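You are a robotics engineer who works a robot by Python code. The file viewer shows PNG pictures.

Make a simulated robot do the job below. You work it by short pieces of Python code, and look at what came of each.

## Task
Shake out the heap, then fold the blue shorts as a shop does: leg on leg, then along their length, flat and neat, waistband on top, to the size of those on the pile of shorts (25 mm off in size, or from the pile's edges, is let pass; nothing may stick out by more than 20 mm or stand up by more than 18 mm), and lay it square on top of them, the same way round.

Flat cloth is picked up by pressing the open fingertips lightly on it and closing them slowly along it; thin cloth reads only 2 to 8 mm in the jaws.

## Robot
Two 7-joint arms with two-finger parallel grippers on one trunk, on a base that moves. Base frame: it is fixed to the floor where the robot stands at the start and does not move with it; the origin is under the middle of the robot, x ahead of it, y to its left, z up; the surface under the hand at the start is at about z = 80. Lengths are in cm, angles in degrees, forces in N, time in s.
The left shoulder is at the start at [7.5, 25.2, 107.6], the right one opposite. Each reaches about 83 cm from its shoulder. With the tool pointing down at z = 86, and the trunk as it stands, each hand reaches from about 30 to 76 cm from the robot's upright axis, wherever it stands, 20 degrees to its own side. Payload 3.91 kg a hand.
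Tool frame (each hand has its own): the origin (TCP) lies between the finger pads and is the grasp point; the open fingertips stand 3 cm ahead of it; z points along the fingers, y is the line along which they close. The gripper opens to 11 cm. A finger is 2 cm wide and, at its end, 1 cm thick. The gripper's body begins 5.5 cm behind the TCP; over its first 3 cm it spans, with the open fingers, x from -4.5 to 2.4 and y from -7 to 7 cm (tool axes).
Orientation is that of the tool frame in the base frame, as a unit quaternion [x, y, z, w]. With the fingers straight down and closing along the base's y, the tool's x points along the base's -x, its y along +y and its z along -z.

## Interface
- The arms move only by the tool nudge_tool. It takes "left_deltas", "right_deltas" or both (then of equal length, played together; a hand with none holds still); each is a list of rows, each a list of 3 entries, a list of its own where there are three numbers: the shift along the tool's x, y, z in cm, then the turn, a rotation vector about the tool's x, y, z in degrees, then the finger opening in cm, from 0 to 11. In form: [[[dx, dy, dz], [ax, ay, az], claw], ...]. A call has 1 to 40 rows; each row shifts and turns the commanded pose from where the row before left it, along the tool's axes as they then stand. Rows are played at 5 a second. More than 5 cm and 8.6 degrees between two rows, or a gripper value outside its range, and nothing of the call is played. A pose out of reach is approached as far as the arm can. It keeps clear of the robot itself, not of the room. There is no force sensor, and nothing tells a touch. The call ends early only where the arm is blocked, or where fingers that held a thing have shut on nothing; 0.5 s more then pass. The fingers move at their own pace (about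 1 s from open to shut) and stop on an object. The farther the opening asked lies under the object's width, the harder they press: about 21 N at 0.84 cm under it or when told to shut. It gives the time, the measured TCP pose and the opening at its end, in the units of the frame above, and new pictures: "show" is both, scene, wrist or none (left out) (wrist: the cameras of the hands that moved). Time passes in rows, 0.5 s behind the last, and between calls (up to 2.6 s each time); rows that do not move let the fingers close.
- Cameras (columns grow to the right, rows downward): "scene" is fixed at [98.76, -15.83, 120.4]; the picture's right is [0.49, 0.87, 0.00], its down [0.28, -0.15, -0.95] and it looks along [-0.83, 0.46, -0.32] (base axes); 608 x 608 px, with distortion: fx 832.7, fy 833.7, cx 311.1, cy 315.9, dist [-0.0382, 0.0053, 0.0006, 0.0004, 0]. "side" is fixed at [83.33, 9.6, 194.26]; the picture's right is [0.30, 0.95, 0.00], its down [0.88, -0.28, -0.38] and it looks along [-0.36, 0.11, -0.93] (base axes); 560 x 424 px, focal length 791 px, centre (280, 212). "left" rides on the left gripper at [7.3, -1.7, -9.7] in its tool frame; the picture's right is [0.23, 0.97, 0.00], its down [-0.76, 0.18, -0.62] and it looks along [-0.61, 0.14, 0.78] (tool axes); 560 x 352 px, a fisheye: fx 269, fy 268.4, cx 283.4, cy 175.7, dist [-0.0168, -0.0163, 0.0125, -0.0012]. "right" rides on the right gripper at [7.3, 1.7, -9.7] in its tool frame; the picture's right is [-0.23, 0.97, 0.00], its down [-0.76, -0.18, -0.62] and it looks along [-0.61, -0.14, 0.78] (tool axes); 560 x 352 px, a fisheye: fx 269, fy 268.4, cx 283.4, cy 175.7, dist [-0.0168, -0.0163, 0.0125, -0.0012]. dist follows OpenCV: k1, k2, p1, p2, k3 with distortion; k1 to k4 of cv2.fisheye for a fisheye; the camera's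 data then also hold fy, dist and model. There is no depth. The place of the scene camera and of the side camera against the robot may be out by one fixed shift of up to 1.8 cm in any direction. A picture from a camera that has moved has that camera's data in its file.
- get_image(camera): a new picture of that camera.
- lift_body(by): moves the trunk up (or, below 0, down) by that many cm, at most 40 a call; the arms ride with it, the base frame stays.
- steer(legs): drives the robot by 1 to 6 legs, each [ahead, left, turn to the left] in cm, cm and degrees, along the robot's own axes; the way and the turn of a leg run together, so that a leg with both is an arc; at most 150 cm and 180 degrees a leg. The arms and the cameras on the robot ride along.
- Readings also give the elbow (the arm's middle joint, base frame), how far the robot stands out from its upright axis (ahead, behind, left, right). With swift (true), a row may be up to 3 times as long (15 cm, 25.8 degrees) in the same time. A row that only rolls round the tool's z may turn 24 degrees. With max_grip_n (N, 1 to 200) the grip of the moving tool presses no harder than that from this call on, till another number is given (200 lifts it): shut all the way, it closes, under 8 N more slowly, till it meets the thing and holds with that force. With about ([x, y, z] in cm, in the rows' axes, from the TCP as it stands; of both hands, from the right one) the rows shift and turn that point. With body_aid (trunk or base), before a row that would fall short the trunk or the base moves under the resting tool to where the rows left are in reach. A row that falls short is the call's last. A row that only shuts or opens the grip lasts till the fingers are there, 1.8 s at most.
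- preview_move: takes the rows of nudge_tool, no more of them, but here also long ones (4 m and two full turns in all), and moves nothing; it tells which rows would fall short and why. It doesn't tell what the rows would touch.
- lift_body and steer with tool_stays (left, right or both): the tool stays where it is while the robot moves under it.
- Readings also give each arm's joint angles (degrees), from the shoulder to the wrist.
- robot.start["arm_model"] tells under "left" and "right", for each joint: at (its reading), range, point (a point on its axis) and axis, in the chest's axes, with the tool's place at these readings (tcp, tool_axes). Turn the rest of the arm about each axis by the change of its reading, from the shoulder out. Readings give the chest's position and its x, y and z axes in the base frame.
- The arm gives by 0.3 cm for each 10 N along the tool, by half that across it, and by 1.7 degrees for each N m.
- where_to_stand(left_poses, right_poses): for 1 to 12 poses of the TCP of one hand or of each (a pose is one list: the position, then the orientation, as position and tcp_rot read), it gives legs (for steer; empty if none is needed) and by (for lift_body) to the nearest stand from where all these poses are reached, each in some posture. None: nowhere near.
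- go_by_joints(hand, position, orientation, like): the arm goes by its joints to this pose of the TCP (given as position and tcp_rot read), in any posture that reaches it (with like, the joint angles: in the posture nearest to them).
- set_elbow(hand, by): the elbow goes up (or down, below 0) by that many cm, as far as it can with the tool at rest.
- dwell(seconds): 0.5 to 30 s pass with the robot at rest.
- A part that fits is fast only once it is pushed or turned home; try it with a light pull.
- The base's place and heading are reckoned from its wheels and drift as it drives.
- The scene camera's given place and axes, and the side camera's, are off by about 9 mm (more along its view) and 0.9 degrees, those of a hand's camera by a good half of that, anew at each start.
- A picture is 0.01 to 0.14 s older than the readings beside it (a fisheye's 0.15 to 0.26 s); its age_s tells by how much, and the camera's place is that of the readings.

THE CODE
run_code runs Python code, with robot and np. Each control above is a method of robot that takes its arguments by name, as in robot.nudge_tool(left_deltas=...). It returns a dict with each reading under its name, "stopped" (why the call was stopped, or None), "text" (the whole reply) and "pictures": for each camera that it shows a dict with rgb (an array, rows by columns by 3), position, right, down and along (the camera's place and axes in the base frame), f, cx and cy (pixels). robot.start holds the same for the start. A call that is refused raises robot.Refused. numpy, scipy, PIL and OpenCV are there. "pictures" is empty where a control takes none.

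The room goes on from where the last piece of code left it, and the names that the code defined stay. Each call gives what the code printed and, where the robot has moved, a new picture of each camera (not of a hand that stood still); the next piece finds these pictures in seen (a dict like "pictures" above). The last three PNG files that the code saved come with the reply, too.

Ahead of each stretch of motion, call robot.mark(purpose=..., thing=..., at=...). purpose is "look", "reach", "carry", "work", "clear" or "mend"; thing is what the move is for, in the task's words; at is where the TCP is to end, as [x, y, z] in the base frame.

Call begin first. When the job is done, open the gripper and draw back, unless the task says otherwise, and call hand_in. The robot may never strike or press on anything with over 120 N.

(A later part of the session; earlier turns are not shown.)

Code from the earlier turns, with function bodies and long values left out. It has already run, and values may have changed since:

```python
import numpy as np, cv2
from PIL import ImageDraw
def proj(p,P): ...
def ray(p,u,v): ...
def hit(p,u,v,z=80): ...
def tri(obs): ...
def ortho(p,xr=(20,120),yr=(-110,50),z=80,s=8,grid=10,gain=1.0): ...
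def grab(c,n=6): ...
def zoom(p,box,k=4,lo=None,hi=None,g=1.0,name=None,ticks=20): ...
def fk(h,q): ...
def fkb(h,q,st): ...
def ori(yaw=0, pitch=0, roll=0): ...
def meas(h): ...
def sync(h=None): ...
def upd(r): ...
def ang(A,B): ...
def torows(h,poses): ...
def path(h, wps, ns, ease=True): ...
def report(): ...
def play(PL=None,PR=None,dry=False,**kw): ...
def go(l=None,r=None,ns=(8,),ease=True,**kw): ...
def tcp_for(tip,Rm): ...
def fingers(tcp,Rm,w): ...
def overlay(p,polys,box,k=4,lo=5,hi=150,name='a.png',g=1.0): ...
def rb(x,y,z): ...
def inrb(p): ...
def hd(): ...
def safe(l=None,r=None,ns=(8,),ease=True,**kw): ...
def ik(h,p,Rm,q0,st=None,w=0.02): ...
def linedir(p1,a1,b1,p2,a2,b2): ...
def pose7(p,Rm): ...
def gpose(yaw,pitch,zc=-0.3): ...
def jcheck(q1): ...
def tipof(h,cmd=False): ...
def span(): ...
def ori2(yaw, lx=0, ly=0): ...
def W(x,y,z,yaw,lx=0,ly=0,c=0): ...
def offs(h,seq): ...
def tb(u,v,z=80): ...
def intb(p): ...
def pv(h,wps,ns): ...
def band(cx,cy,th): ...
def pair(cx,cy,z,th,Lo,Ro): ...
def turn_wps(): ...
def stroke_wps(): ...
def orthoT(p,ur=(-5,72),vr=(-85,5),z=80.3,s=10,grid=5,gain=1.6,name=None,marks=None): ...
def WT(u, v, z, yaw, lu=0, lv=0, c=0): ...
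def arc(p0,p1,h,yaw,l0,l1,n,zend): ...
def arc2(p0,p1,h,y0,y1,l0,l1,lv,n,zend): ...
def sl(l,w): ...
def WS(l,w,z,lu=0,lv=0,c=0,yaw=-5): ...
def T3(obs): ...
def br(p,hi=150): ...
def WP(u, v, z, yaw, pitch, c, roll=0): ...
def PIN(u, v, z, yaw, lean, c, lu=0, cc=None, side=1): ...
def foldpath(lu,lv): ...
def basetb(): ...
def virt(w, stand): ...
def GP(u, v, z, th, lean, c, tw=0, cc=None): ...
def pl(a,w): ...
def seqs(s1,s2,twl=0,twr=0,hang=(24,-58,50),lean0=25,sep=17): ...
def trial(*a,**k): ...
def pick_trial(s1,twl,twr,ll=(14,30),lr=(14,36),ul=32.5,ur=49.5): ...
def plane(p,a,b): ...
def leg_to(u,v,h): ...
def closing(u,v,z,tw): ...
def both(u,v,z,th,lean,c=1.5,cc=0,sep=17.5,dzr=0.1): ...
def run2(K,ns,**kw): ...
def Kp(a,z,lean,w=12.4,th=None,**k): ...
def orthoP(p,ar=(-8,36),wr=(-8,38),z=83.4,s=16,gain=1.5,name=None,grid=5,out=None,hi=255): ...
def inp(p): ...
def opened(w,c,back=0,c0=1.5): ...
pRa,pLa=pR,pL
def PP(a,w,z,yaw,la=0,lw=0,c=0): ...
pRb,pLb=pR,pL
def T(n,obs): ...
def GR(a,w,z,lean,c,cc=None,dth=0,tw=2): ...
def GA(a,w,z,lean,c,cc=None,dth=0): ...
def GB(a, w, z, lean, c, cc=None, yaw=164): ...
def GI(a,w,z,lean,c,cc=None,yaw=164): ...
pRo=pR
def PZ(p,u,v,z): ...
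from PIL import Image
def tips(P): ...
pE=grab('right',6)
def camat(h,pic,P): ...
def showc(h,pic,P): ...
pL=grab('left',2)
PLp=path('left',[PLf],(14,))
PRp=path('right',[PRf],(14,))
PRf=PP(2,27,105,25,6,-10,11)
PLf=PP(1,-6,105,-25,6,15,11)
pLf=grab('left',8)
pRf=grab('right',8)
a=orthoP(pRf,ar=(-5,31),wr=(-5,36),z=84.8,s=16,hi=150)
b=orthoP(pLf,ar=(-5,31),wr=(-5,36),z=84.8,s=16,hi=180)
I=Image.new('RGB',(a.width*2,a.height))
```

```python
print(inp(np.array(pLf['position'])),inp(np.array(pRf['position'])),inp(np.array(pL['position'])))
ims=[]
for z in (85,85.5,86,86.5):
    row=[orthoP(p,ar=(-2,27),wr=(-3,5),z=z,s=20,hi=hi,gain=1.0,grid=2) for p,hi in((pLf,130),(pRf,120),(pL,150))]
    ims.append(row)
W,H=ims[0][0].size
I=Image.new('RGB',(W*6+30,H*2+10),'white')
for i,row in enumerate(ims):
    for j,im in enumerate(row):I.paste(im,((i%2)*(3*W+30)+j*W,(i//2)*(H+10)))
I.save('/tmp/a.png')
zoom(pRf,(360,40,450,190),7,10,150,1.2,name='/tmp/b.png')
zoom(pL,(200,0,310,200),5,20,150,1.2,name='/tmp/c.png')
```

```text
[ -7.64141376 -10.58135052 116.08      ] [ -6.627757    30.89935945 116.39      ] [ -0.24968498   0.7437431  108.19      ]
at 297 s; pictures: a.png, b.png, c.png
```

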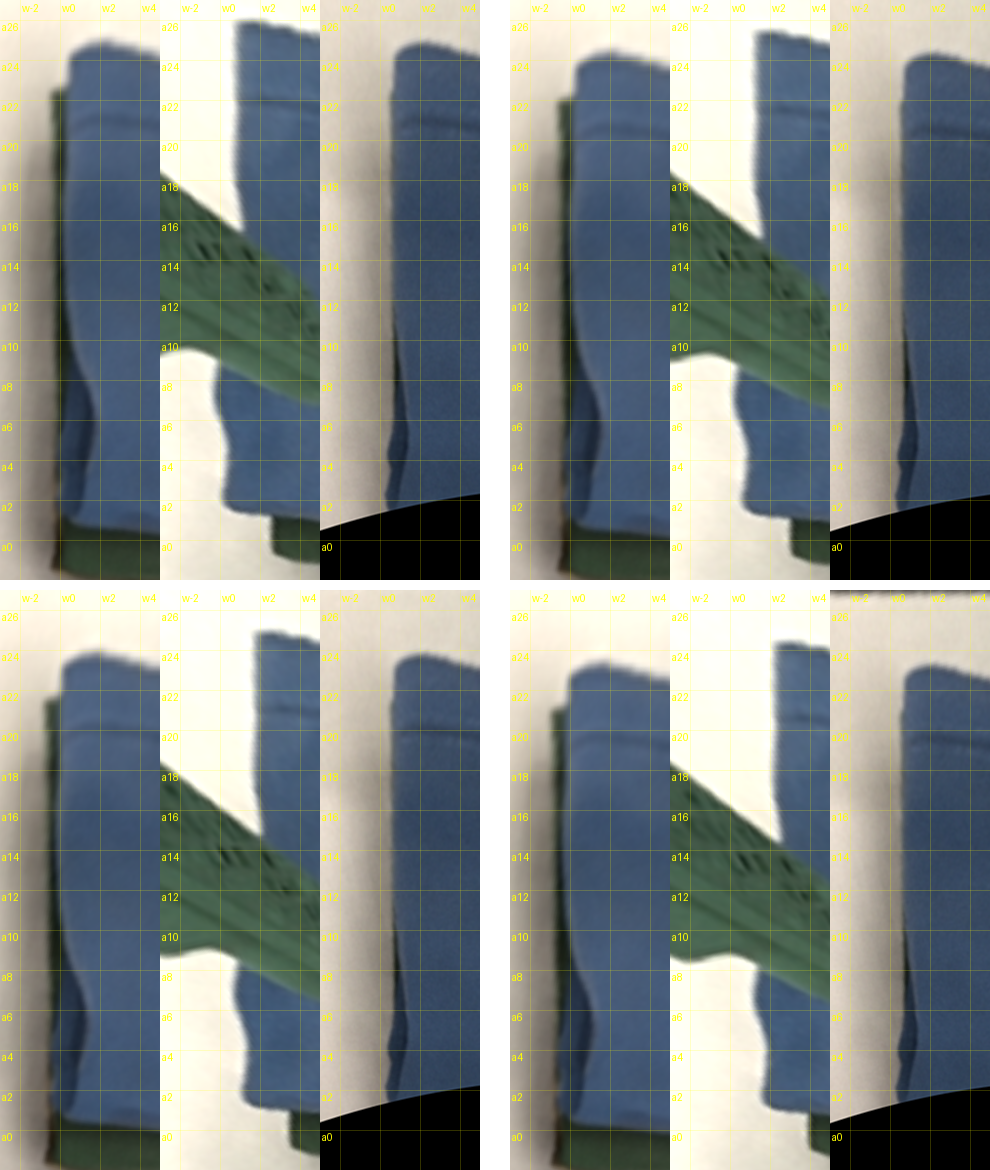

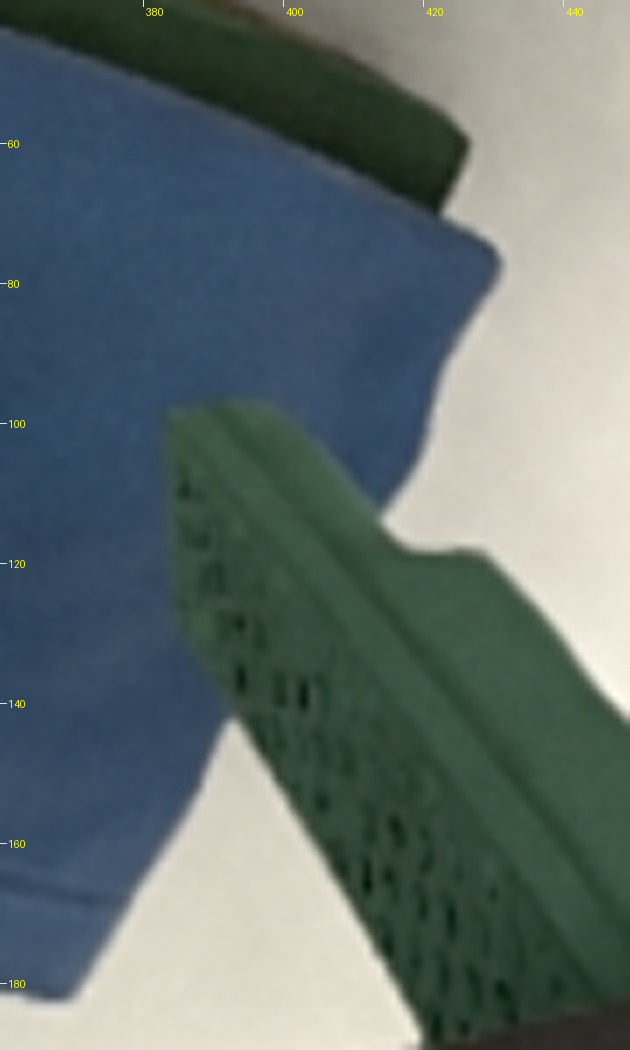

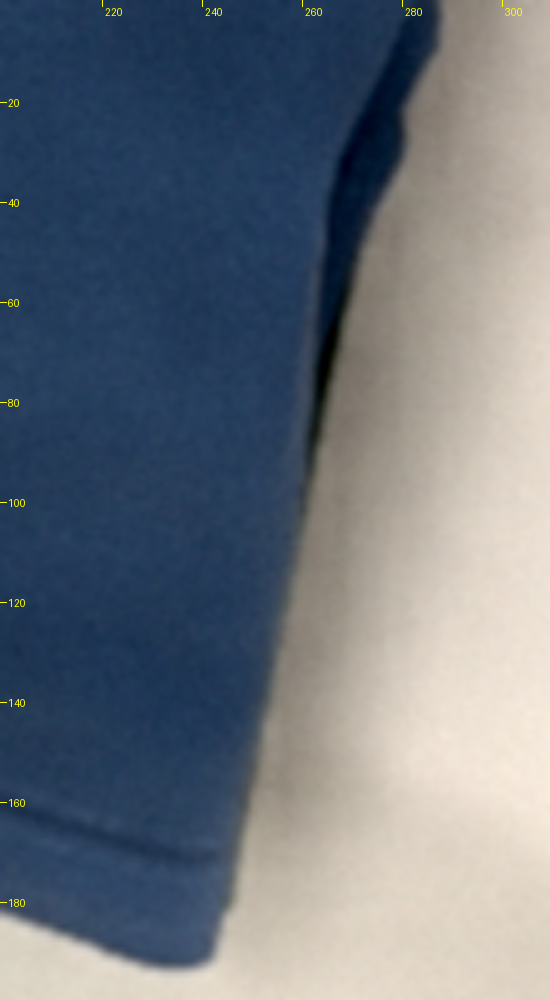

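```python
L=[(k,v) for k,v in list(globals().items()) if isinstance(v,dict) and 'rgb' in v and 'position' in v]
for k,v in L[-60:]:
    print(k,v['rgb'].shape,inp(np.array(v['position'])).round(1),np.round(v['along'],2))
```

```text
R5 (352, 560, 3) [ 13.7 -71.7 134. ] [ 0.62  0.04 -0.78]
S5 (424, 560, 3) [ 48.9 -47.8 194.3] [-0.36  0.11 -0.93]
C5 (608, 608, 3) [ 48.6 -18.1 120.4] [-0.83  0.46 -0.32]
L6 (352, 560, 3) [ 28.6 -68.2 141.9] [ 0.83  0.37 -0.41]
S6 (424, 560, 3) [ 48.9 -47.8 194.3] [-0.36  0.11 -0.93]
C6 (608, 608, 3) [ 48.6 -18.1 120.4] [-0.83  0.46 -0.32]
L7 (352, 560, 3) [ 21.  -91.  133.7] [ 0.88  0.14 -0.45]
S7 (424, 560, 3) [ 48.9 -47.8 194.3] [-0.36  0.11 -0.93]
C7 (608, 608, 3) [ 48.6 -18.1 120.4] [-0.83  0.46 -0.32]
R7 (352, 560, 3) [ 23.2 -50.  141.6] [ 0.91  0.09 -0.41]
L8 (352, 560, 3) [  8.2 -46.2 102.3] [0.77 0.61 0.17]
C8 (608, 608, 3) [ 48.6 -18.1 120.4] [-0.83  0.46 -0.32]
pL (352, 560, 3) [ -0.2   0.7 108.2] [ 0.48  0.47 -0.74]
L9 (352, 560, 3) [ 23.6 -77.8 140.5] [ 0.83 -0.47 -0.31]
C9 (608, 608, 3) [ 48.6 -18.1 120.4] [-0.83  0.46 -0.32]
R9 (352, 560, 3) [ 19.7 -45.  138.7] [ 0.89  0.09 -0.45]
S9 (424, 560, 3) [ 48.9 -47.8 194.3] [-0.36  0.11 -0.93]
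Sx (424, 560, 3) [ 48.9 -47.8 194.3] [-0.36  0.11 -0.93]
Lx (352, 560, 3) [ 19.9 -80.5 125. ] [ 0.68 -0.02 -0.73]
Rx (352, 560, 3) [  6.2 -35.5 125.3] [ 0.6   0.28 -0.75]
Cx (608, 608, 3) [ 48.6 -18.1 120.4] [-0.83  0.46 -0.32]
Lx2 (352, 560, 3) [ 22.  -85.4  99. ] [ 0.09 -0.62 -0.78]
Rx2 (352, 560, 3) [  2.9 -31.1  99.3] [ 0.   0.6 -0.8]
Lx3 (352, 560, 3) [ 55.7 -64.   97.7] [ 0.54 -0.35 -0.77]
Rx3 (352, 560, 3) [ 27.9 -19.1  96.5] [ 0.27  0.65 -0.72]
Lx4 (352, 560, 3) [ 52.4 -72.5 119.2] [ 0.42 -0.52 -0.74]
Rx4 (352, 560, 3) [ 24.9 -15.2 118.4] [ 0.13  0.62 -0.77]
Lx5 (352, 560, 3) [ 36.3 -66.8 102.7] [ 0.62  0.01 -0.78]
Lp (352, 560, 3) [ 33.3 -63.8  93.4] [ 0.61  0.14 -0.78]
pS (424, 560, 3) [ 48.9 -47.8 194.3] [-0.36  0.11 -0.93]
pR (352, 560, 3) [ 13.1  29.  102.7] [-0.4   0.47 -0.78]
pC (608, 608, 3) [ 48.6 -18.1 120.4] [-0.83  0.46 -0.32]
pR0 (352, 560, 3) [ 41.4 -68.1  96.3] [ 0.75  0.01 -0.66]
pL0 (352, 560, 3) [ 22.3 -91.4 107.6] [ 0.92 -0.24 -0.33]
pRf (352, 560, 3) [ -6.6  30.9 116.4] [ 0.45  0.58 -0.68]
pLf (352, 560, 3) [ -7.6 -10.6 116.1] [ 0.75  0.09 -0.66]
pR2 (352, 560, 3) [ 31.9 -54.1 111.7] [ 0.7   0.13 -0.7 ]
pL2 (352, 560, 3) [ 15.5 -74.9 107.6] [ 0.93 -0.15 -0.32]
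pLh (352, 560, 3) [ 14.9  -8.5 121.1] [ 0.66 -0.56 -0.5 ]
pRh (352, 560, 3) [ 18.4   9.6 123.1] [ 0.42 -0.64 -0.64]
pRa (352, 560, 3) [  6.1  12.4 114. ] [ 0.49 -0.51 -0.7 ]
pLa (352, 560, 3) [  1.5  -8.4 111.4] [ 0.66 -0.36 -0.66]
pRb (352, 560, 3) [  7.4  27.2 106. ] [ 0.64  0.26 -0.72]
pLb (352, 560, 3) [ 15.2 -12.4  96.6] [ 0.59 -0.66 -0.46]
pRc (352, 560, 3) [ 7.2 27.  99.2] [ 0.52  0.41 -0.75]
pLc (352, 560, 3) [ 12.9  10.6 100.1] [ 0.53  0.49 -0.69]
pRd (352, 560, 3) [  7.5  28.  100. ] [ 0.55  0.34 -0.76]
pLd (352, 560, 3) [14.3 11.5 96.2] [ 0.49  0.47 -0.74]
pRe (352, 560, 3) [  3.2  28.7 105.6] [ 0.57  0.28 -0.77]
pRg (352, 560, 3) [13.5 46.5 94.2] [-0.24  0.85 -0.48]
pRe2 (352, 560, 3) [  4.2  29.7 104.5] [ 0.57  0.29 -0.77]
pRk (352, 560, 3) [29.8 33.4 98.1] [-0.64 -0.04 -0.77]
pRm (352, 560, 3) [27.2 35.5 99.8] [-0.66  0.   -0.75]
pRn (352, 560, 3) [27.2 35.5 99.8] [-0.66  0.   -0.75]
pLn (352, 560, 3) [ -0.3   0.7 108.2] [ 0.49  0.47 -0.74]
pRo (352, 560, 3) [ 26.7  35.  102.7] [-0.7   0.08 -0.71]
pLo (352, 560, 3) [ -0.3   0.8 108.2] [ 0.48  0.47 -0.74]
pRp (352, 560, 3) [ 13.1  29.  102.7] [-0.4   0.47 -0.78]
pD (352, 560, 3) [13.1 29.  97.4] [-0.41  0.47 -0.78]
pE (352, 560, 3) [ 13.1  28.9 102.7] [-0.41  0.47 -0.78]
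at 297 s; pictures: none, as the robot has not moved
```

```python
names=['pRa','pLa','pRb','pLb','pRc','pLc','pRe','pRg']
I=Image.new('RGB',(1120,352*4))
for i,n in enumerate(names):
    im=zoom(globals()[n],(0,0,560,352),1,0,170,1.3,ticks=0);ImageDraw.Draw(im).text((5,5),n,fill='red');I.paste(im,(560*(i%2),352*(i//2)))
I.save('/tmp/a.png')
ims=[]
for n in ['pRa','pLa','pRb','pLb','pRe','pRg','pLo','pLf','pRf']:
    im=orthoP(globals()[n],ar=(-2,27),wr=(-3,5),z=85,s=17,hi=150,gain=1.2,grid=2);ImageDraw.Draw(im).text((60,20),n,fill='red');ims.append(im)
W,H=ims[0].size
I=Image.new('RGB',(W*len(ims),H))
for i,im in enumerate(ims):I.paste(im,(W*i,0))
I.save('/tmp/b.png')
```

```text
at 297 s; pictures: a.png, b.png
```

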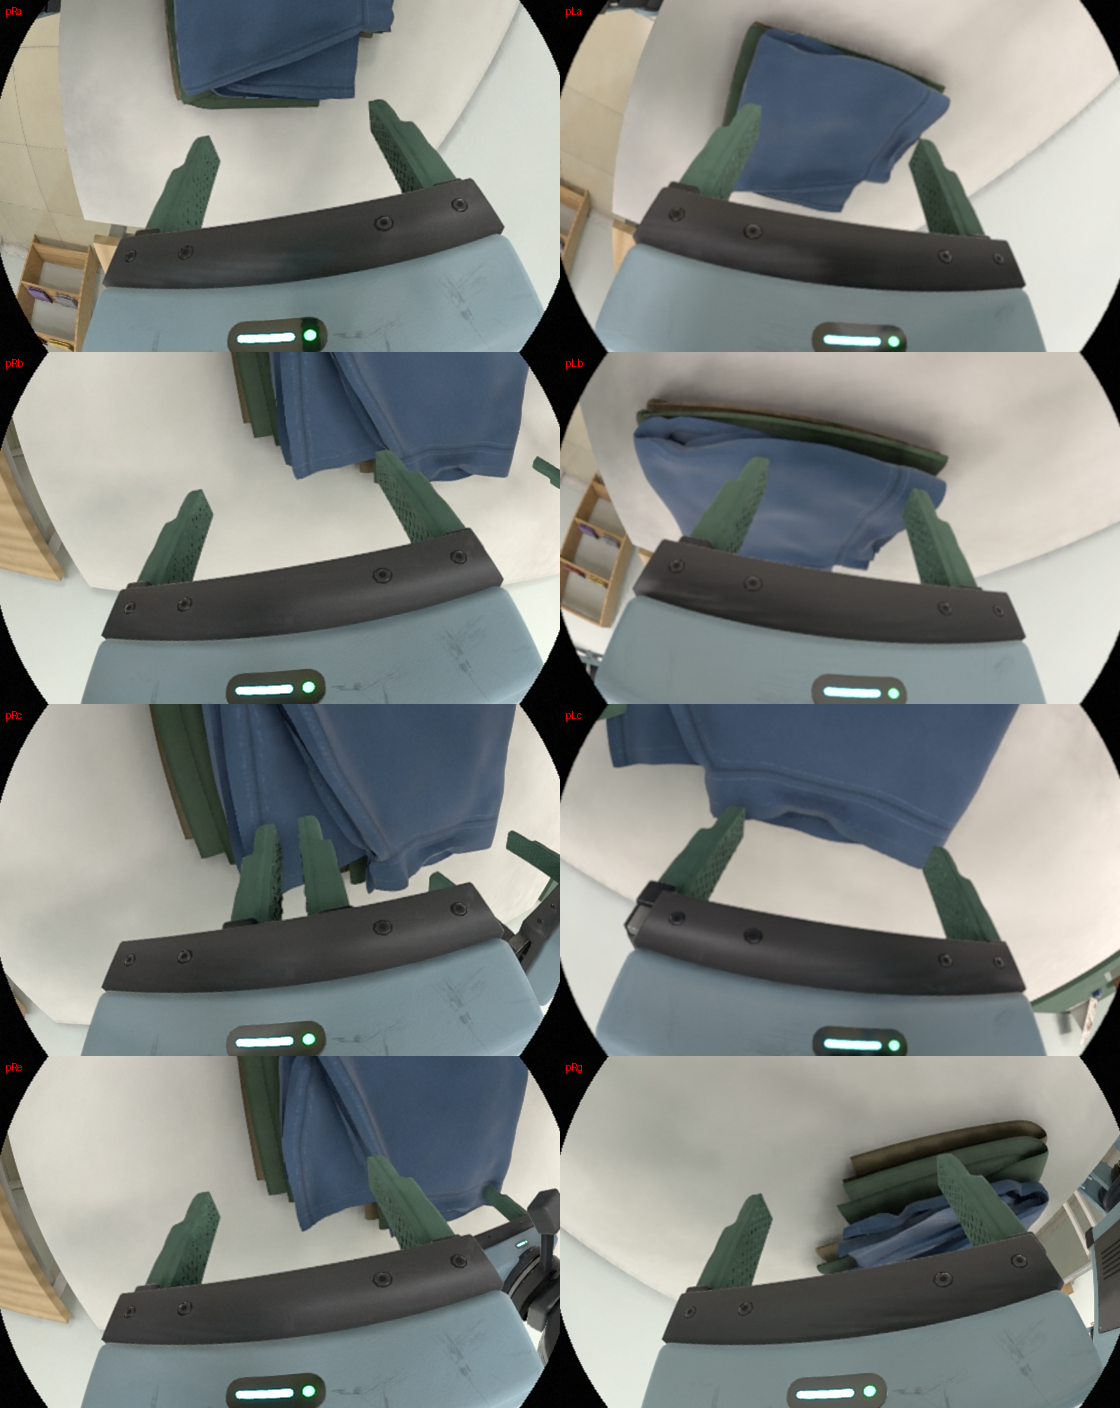

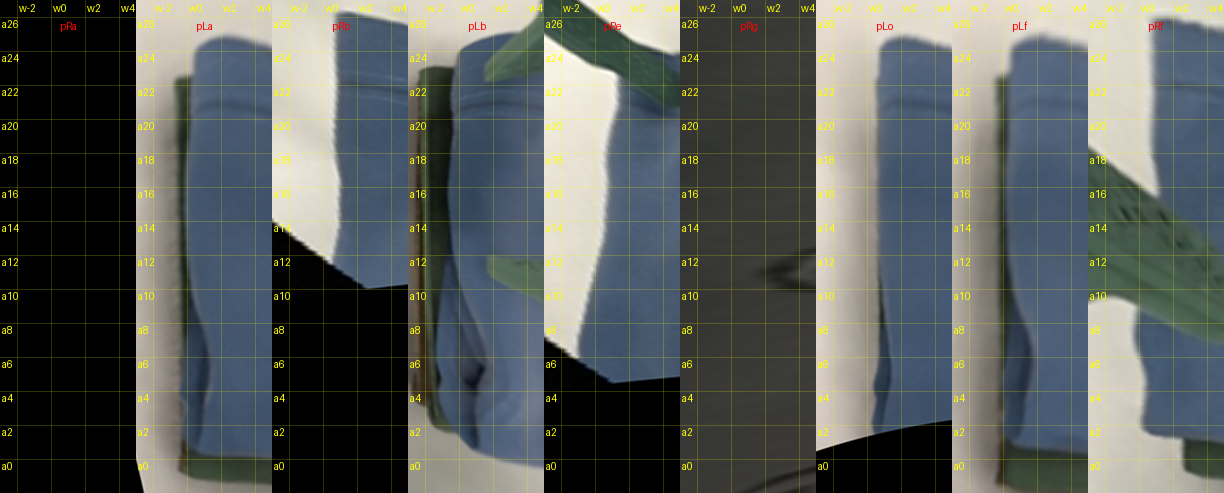

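```python
zoom(pLb,(60,40,220,150),7,20,150,1.2,name='/tmp/a.png',ticks=10)
zoom(pLa,(180,15,300,90),8,20,170,1.2,name='/tmp/b.png',ticks=10)
ims=[]
for z in (85.5,86,86.5):
  for n in ['pLb','pLa','pLo','pRf']:
    im=orthoP(globals()[n],ar=(-2,16),wr=(-2,4),z=z,s=17,hi=150,gain=1.2,grid=2);ImageDraw.Draw(im).text((40,20),n+' '+str(z),fill='red');ims.append(im)
W,H=ims[0].size
I=Image.new('RGB',(W*len(ims),H))
for i,im in enumerate(ims):I.paste(im,(W*i,0))
I.save('/tmp/c.png')
```

```text
at 297 s; pictures: a.png, b.png, c.png
```

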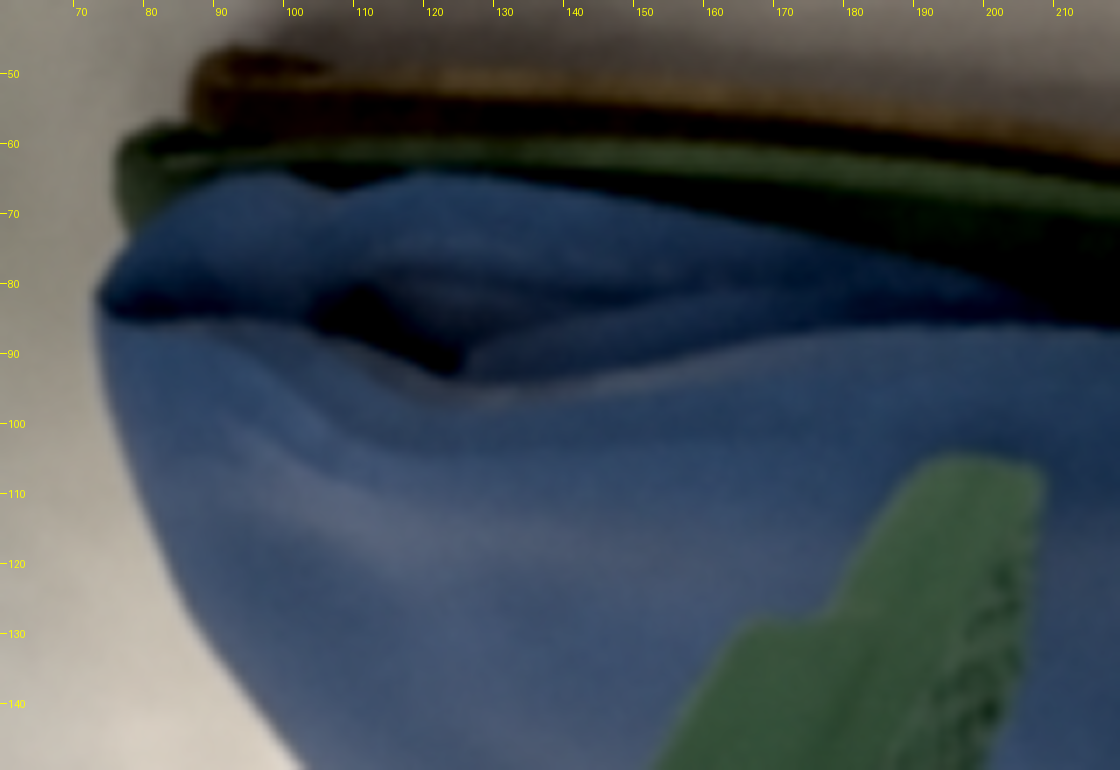

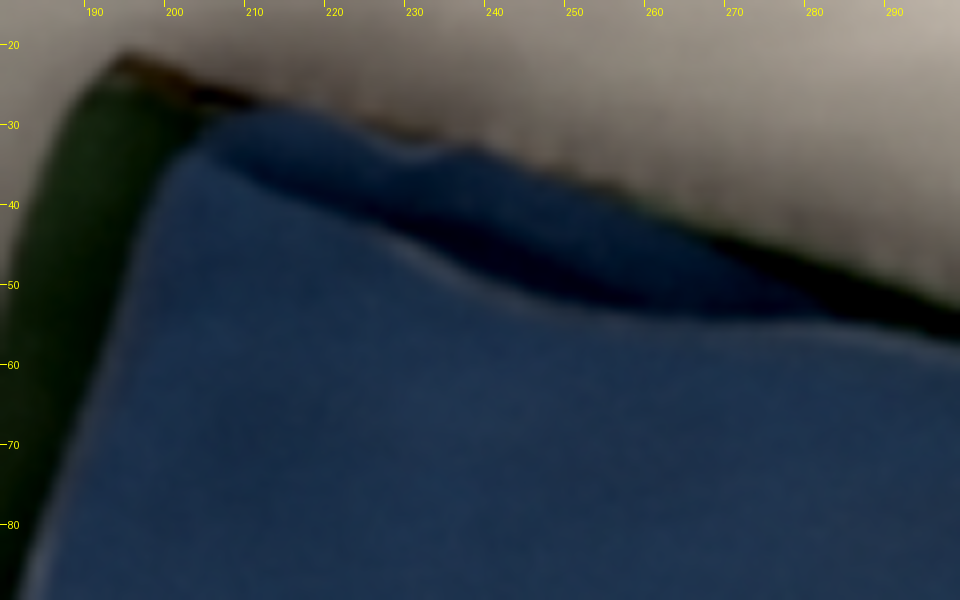

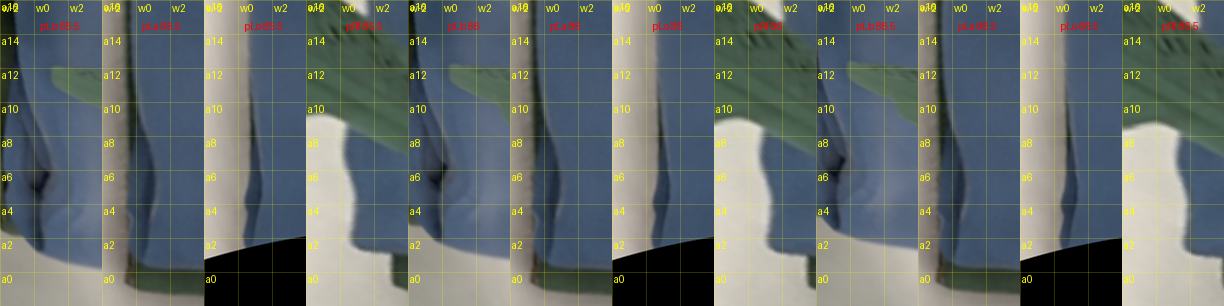

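```python
A0=PP(6.3,1.5,90,-85,0,10,3.0);A1=PP(6.3,1.7,86.8,-90,0,10,3.0);A2=PP(6.3,1.7,84.65,-90,0,10,3.0)
print(tips(A2), inp(np.array(camat('left',pLf,A2)['position'])))
_=play(path('left',[A0,A1,A2,A2],(10,3,4,2)),None,dry=True)
```

```text
[array([ 4.3 ,  1.7 , 84.65]), array([ 8.3 ,  1.7 , 84.65])] [ 4.60883911 -7.68116856 95.88670586]
left_deltas 19 max step 2.17 5.99
every row is in reach
at 297 s; pictures: scene, side
```

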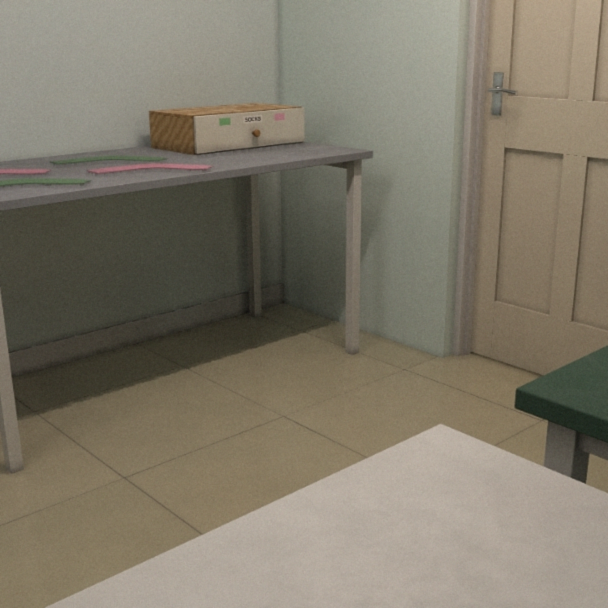

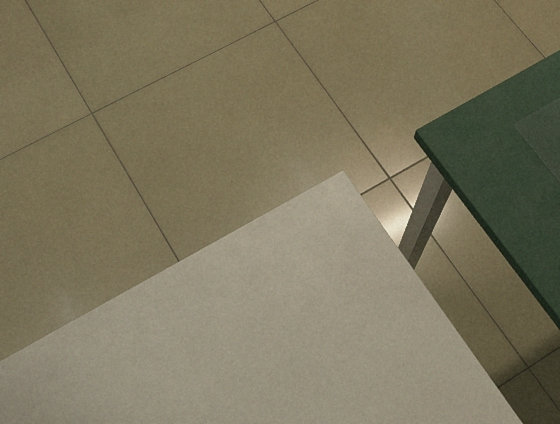

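```python
A1=PP(6.3,1.7,87.5,-90,0,10,3.0)
robot.mark(purpose='reach',thing='blue shorts (arch at the left edge)',at=[float(x) for x in A1[0]])
r=safe(l=[PP(6.0,1.3,90.5,-82,0,10,3.0),A1],ns=(10,3))
pA1=grab('left',6);pB1=grab('right',4)
zoom(pA1,(120,0,460,200),3,10,150,1.2,name='/tmp/a.png')
ims=[]
for z in (85,85.5,86,86.5):
  for n in ['pA1','pLo','pRf']:
    im=orthoP(globals()[n],ar=(-2,20),wr=(-2,4),z=z,s=17,hi=150,gain=1.2,grid=2);ImageDraw.Draw(im).text((40,20),n+' '+str(z),fill='red');ims.append(im)
W,H=ims[0].size
I=Image.new('RGB',(W*len(ims),H))
for i,im in enumerate(ims):I.paste(im,(W*i,0))
I.save('/tmp/c.png')
```

```text
left_deltas 13 max step 2.08 5.7
every row is in reach
left_deltas 13 max step 2.08 5.7
left [ 72.96 -54.55  90.4 ] err [-0.02 -0.07 -0.05] ang 0.2 grip 2.95 q [100.0, 26.9, -81.2, 109.5, 76.6, -86.1, 3.9] elb [54.28, -25.99, 106.49]
right [ 82.98 -79.43 107.94] err [ 0.04 -0.13  0.  ] ang 0.3 grip 10.86 q [122.2, 53.7, -76.4, 112.8, 103.3, -93.9, 23.3] elb [75.0, -111.81, 117.7]
t 300.2 base [32.15, -73.38, 18.6] chest [36.38, -71.84, 115.48] stopped None
at 300 s; pictures: scene, left, side, a.png, c.png
```

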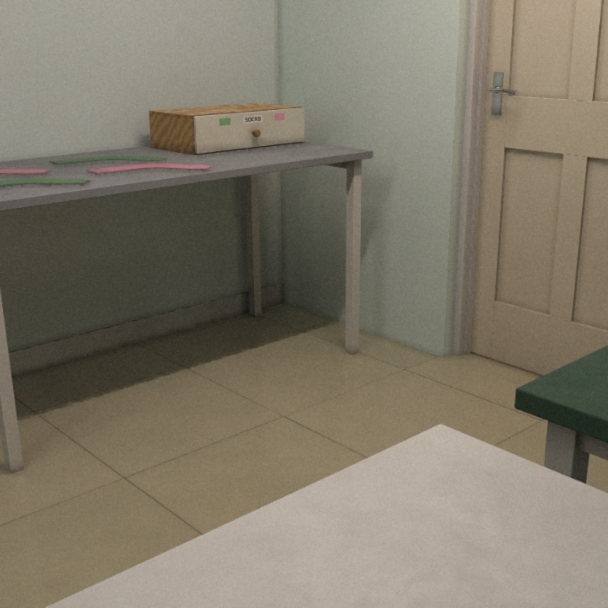

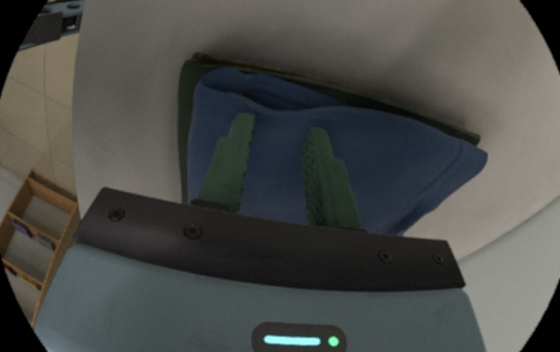

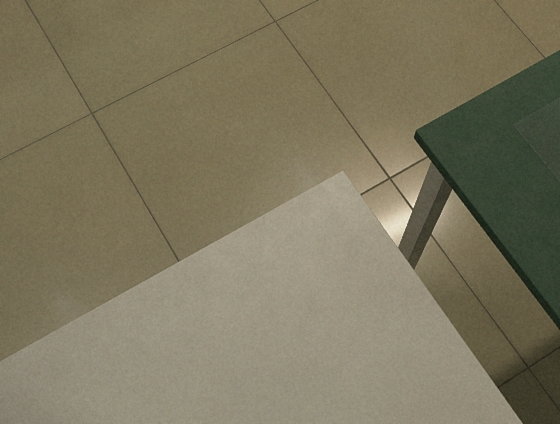

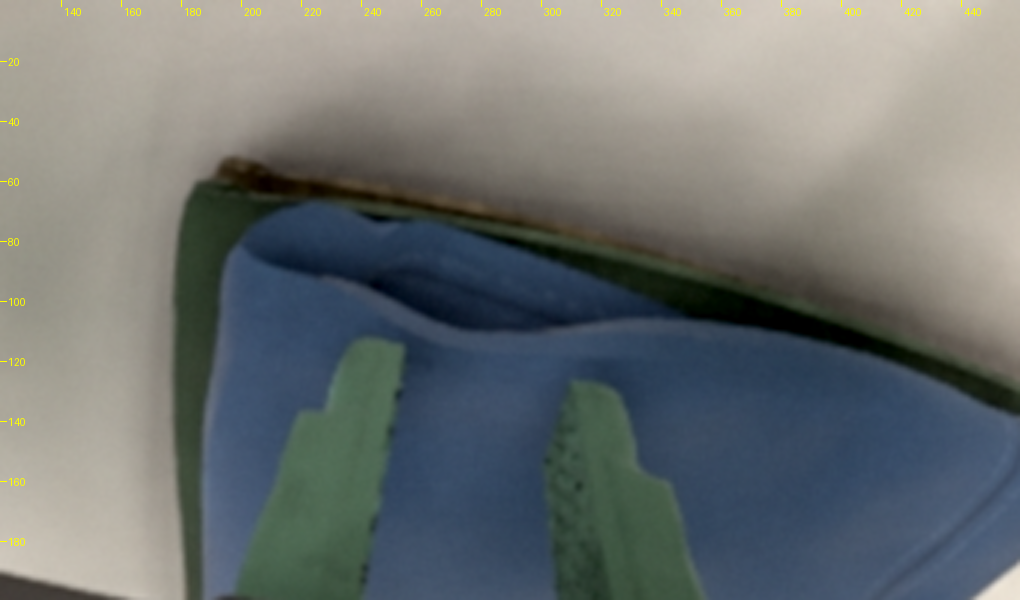

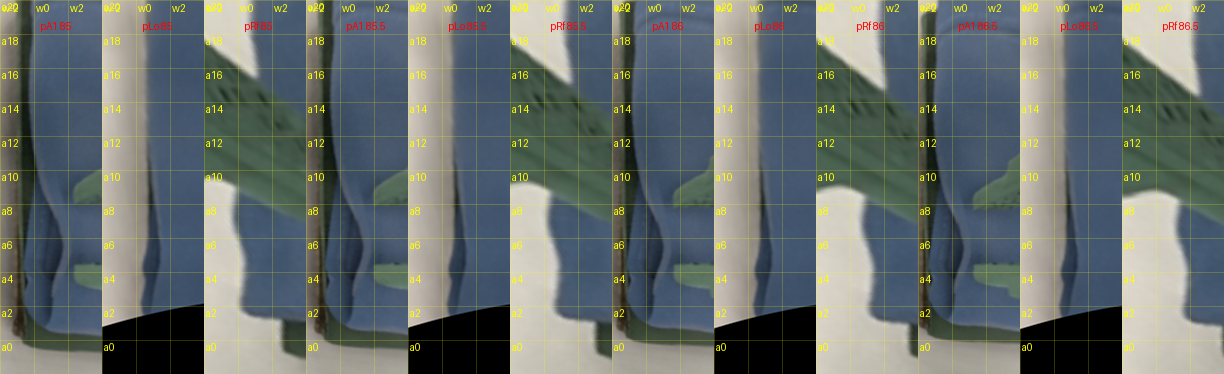

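```python
A2=PP(6.4,1.8,84.55,-90,0,10,3.0)
robot.mark(purpose='work',thing='blue shorts (pat the left edge flat)',at=[float(x) for x in A2[0]])
r=safe(l=[A2,A2],ns=(6,2))
pA2=grab('left',4);pB2=grab('right',4)
print(inp(tipof('left')))
a=zoom(pA2,(120,0,460,200),3,10,150,1.2);a.save('/tmp/a.png')
a=zoom(pB1,(200,0,460,200),3,10,150,1.2);b=zoom(pB2,(200,0,460,200),3,10,150,1.2)
I=Image.new('RGB',(a.width*2,a.height));I.paste(a,(0,0));I.paste(b,(a.width,0));I.save('/tmp/b.png')
```

```text
left_deltas 8 max step 0.68 0.0
every row is in reach
left_deltas 8 max step 0.68 0.0
left [ 73.1  -54.59  87.59] err [-0.01 -0.08  0.09] ang 0.2 grip 2.95 q [97.3, 26.6, -82.8, 108.1, 73.5, -83.8, 3.0] elb [53.98, -26.3, 105.09]
right [ 82.97 -79.43 107.93] err [ 0.03 -0.13 -0.01] ang 0.3 grip 10.86 q [122.2, 53.7, -76.5, 112.8, 103.3, -93.9, 23.2] elb [75.0, -111.81, 117.7]
t 301.8 base [32.15, -73.38, 18.6] chest [36.37, -71.84, 115.48] stopped None
[ 6.33532196  1.85864455 84.63534523]
at 302 s; pictures: scene, left, side, a.png, b.png
```

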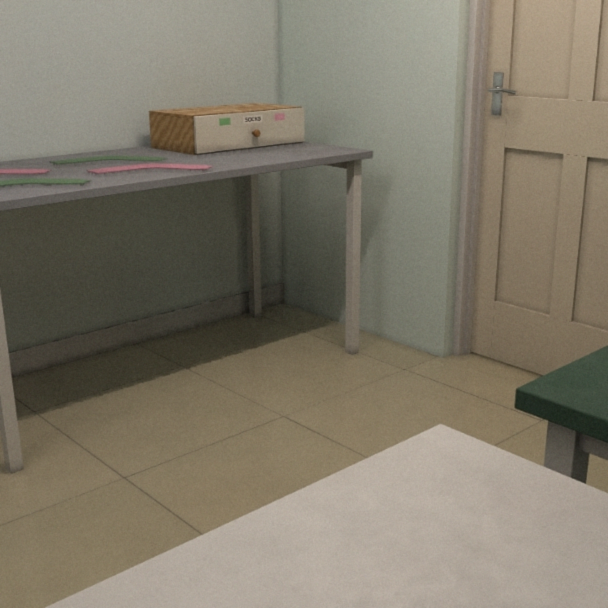

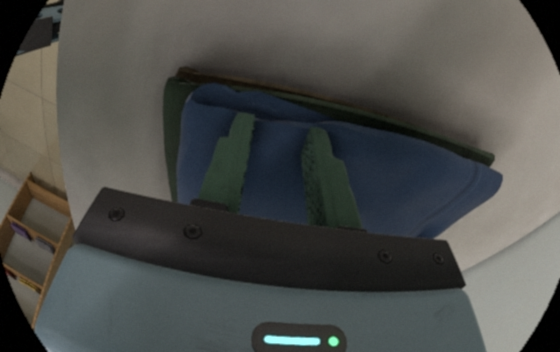

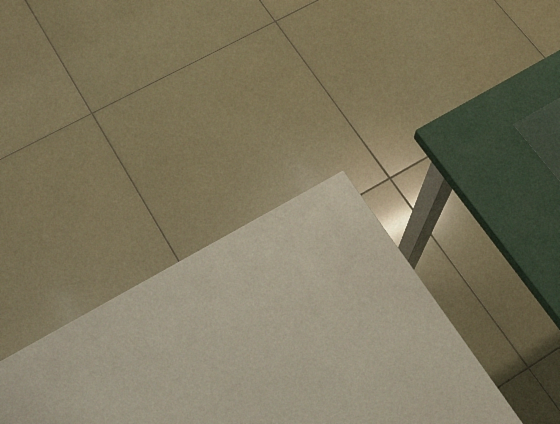

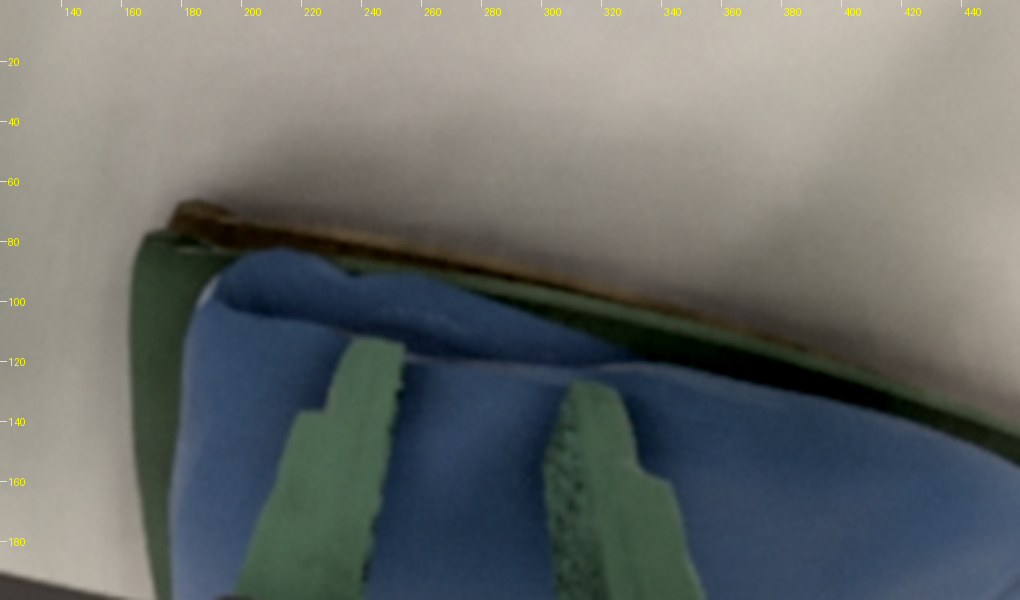

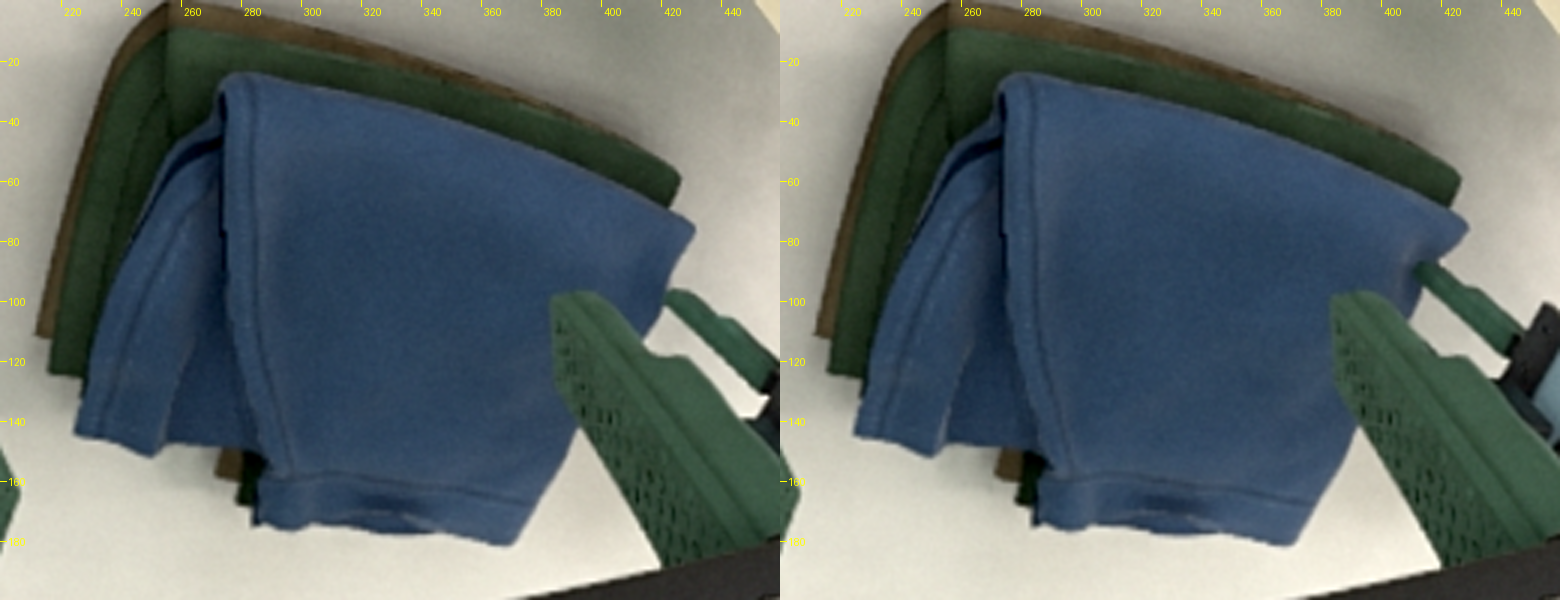

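```python
A3=PP(6.4,1.8,84.3,-90,0,10,3.0)
r=safe(l=[A3,A3,A1],ns=(2,3,6))
pA3=grab('left',6);pB3=grab('right',4)
a=zoom(pA1,(160,30,460,160),3,10,150,1.2);b=zoom(pA3,(160,30,460,160),3,10,150,1.2)
I=Image.new('RGB',(a.width,a.height*2));I.paste(a,(0,0));I.paste(b,(0,a.height));I.save('/tmp/a.png')
a=zoom(pB1,(360,40,460,190),5,10,150,1.2);b=zoom(pB3,(360,40,460,190),5,10,150,1.2)
I=Image.new('RGB',(a.width*2,a.height));I.paste(a,(0,0));I.paste(b,(a.width,0));I.save('/tmp/b.png')
```

```text
left_deltas 11 max step 0.75 0.0
every row is in reach
left_deltas 11 max step 0.75 0.0
left [ 72.97 -54.58  90.45] err [-0.01 -0.1  -0.  ] ang 0.2 grip 2.95 q [99.6, 26.7, -80.6, 109.5, 76.3, -86.6, 3.9] elb [54.41, -26.11, 106.29]
right [ 82.98 -79.43 107.93] err [ 0.04 -0.13 -0.01] ang 0.3 grip 10.86 q [122.2, 53.7, -76.4, 112.8, 103.3, -93.9, 23.3] elb [75.0, -111.81, 117.7]
t 304.6 base [32.15, -73.38, 18.6] chest [36.37, -71.84, 115.48] stopped None
at 305 s; pictures: scene, left, side, a.png, b.png
```

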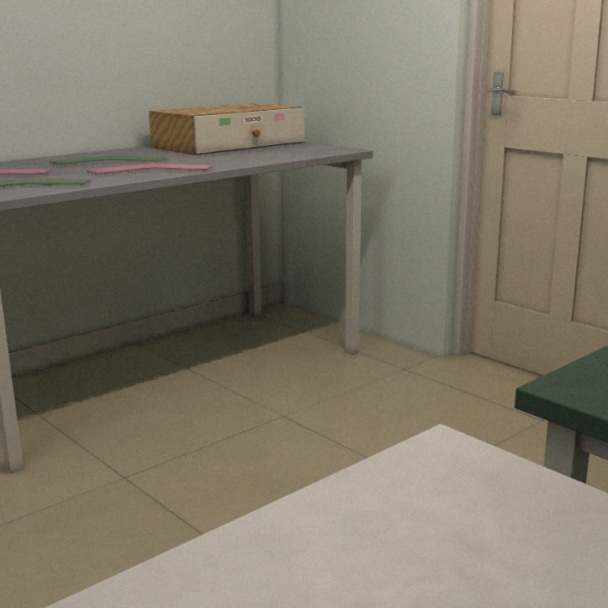

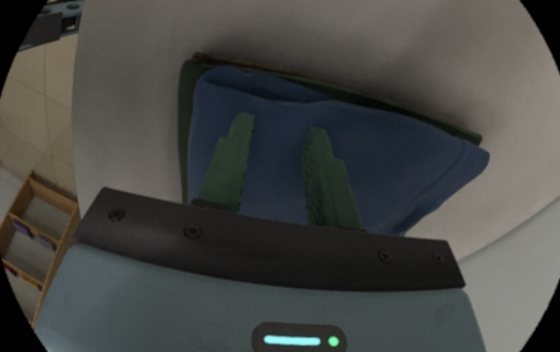

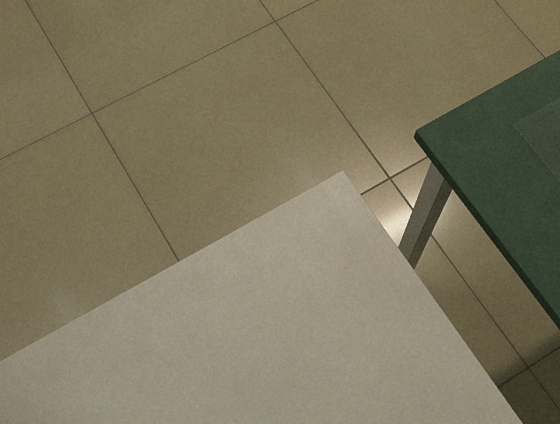

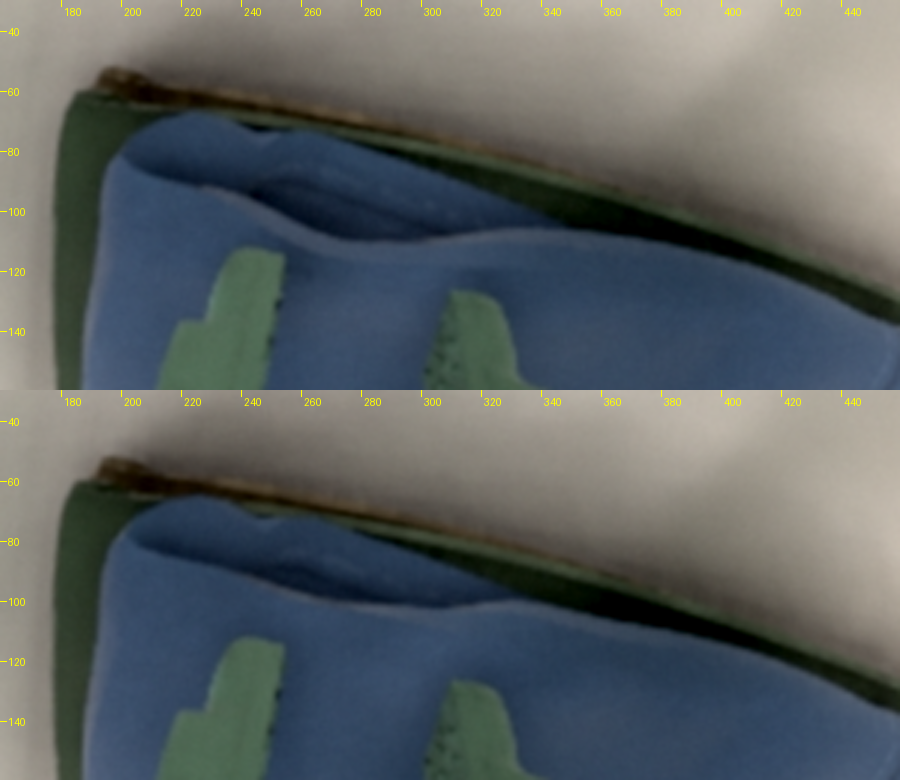

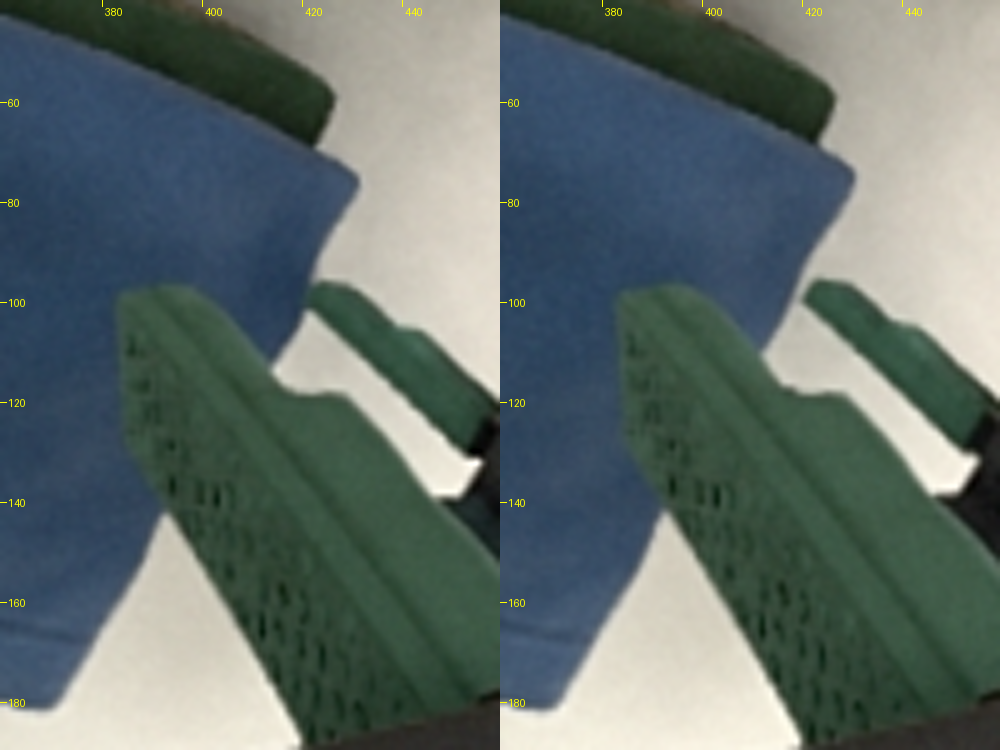

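```python
PLg=PP(8,-7,103,-70,0,18,11)
robot.mark(purpose='clear',thing='blue shorts on the pile',at=[float(x) for x in PLg[0]])
r=safe(l=[PP(6.6,0.5,91.5,-86,0,12,4.5),PLg],ns=(3,7))
pLg=grab('left',8);pRg2=grab('right',8)
a=zoom(pRg2,(160,0,480,230),3,0,150,1.3);b=zoom(pLg,(120,0,440,230),3,0,180,1.3)
I=Image.new('RGB',(a.width,a.height*2));I.paste(a,(0,0));I.paste(b,(0,a.height));I.save('/tmp/a.png')
a=orthoP(pRg2,ar=(-5,31),wr=(-5,36),z=84.8,s=16,hi=150);b=orthoP(pLg,ar=(-5,31),wr=(-5,36),z=84.8,s=16,hi=180)
I=Image.new('RGB',(a.width*2,a.height));I.paste(b,(0,0));I.paste(a,(a.width,0));I.save('/tmp/b.png')
print(inp(np.array(pLg['position'])))
```

```text
left_deltas 10 max step 2.46 2.44
every row is in reach
left_deltas 10 max step 2.46 2.44
left [ 69.52 -45.87 105.87] err [-0.1  -0.03  0.02] ang 0.3 grip 11.0 q [108.3, 43.9, -63.7, 118.0, 96.1, -92.8, 17.1] elb [47.6, -19.08, 112.6]
right [ 82.97 -79.44 107.93] err [ 0.03 -0.14 -0.01] ang 0.3 grip 10.86 q [122.0, 53.7, -76.5, 112.8, 103.2, -93.8, 23.2] elb [74.9, -111.79, 117.79]
t 307.0 base [32.15, -73.38, 18.6] chest [36.36, -71.83, 115.57] stopped None
[  3.81131611 -16.96441237 113.13      ]
at 307 s; pictures: scene, left, side, a.png, b.png
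```

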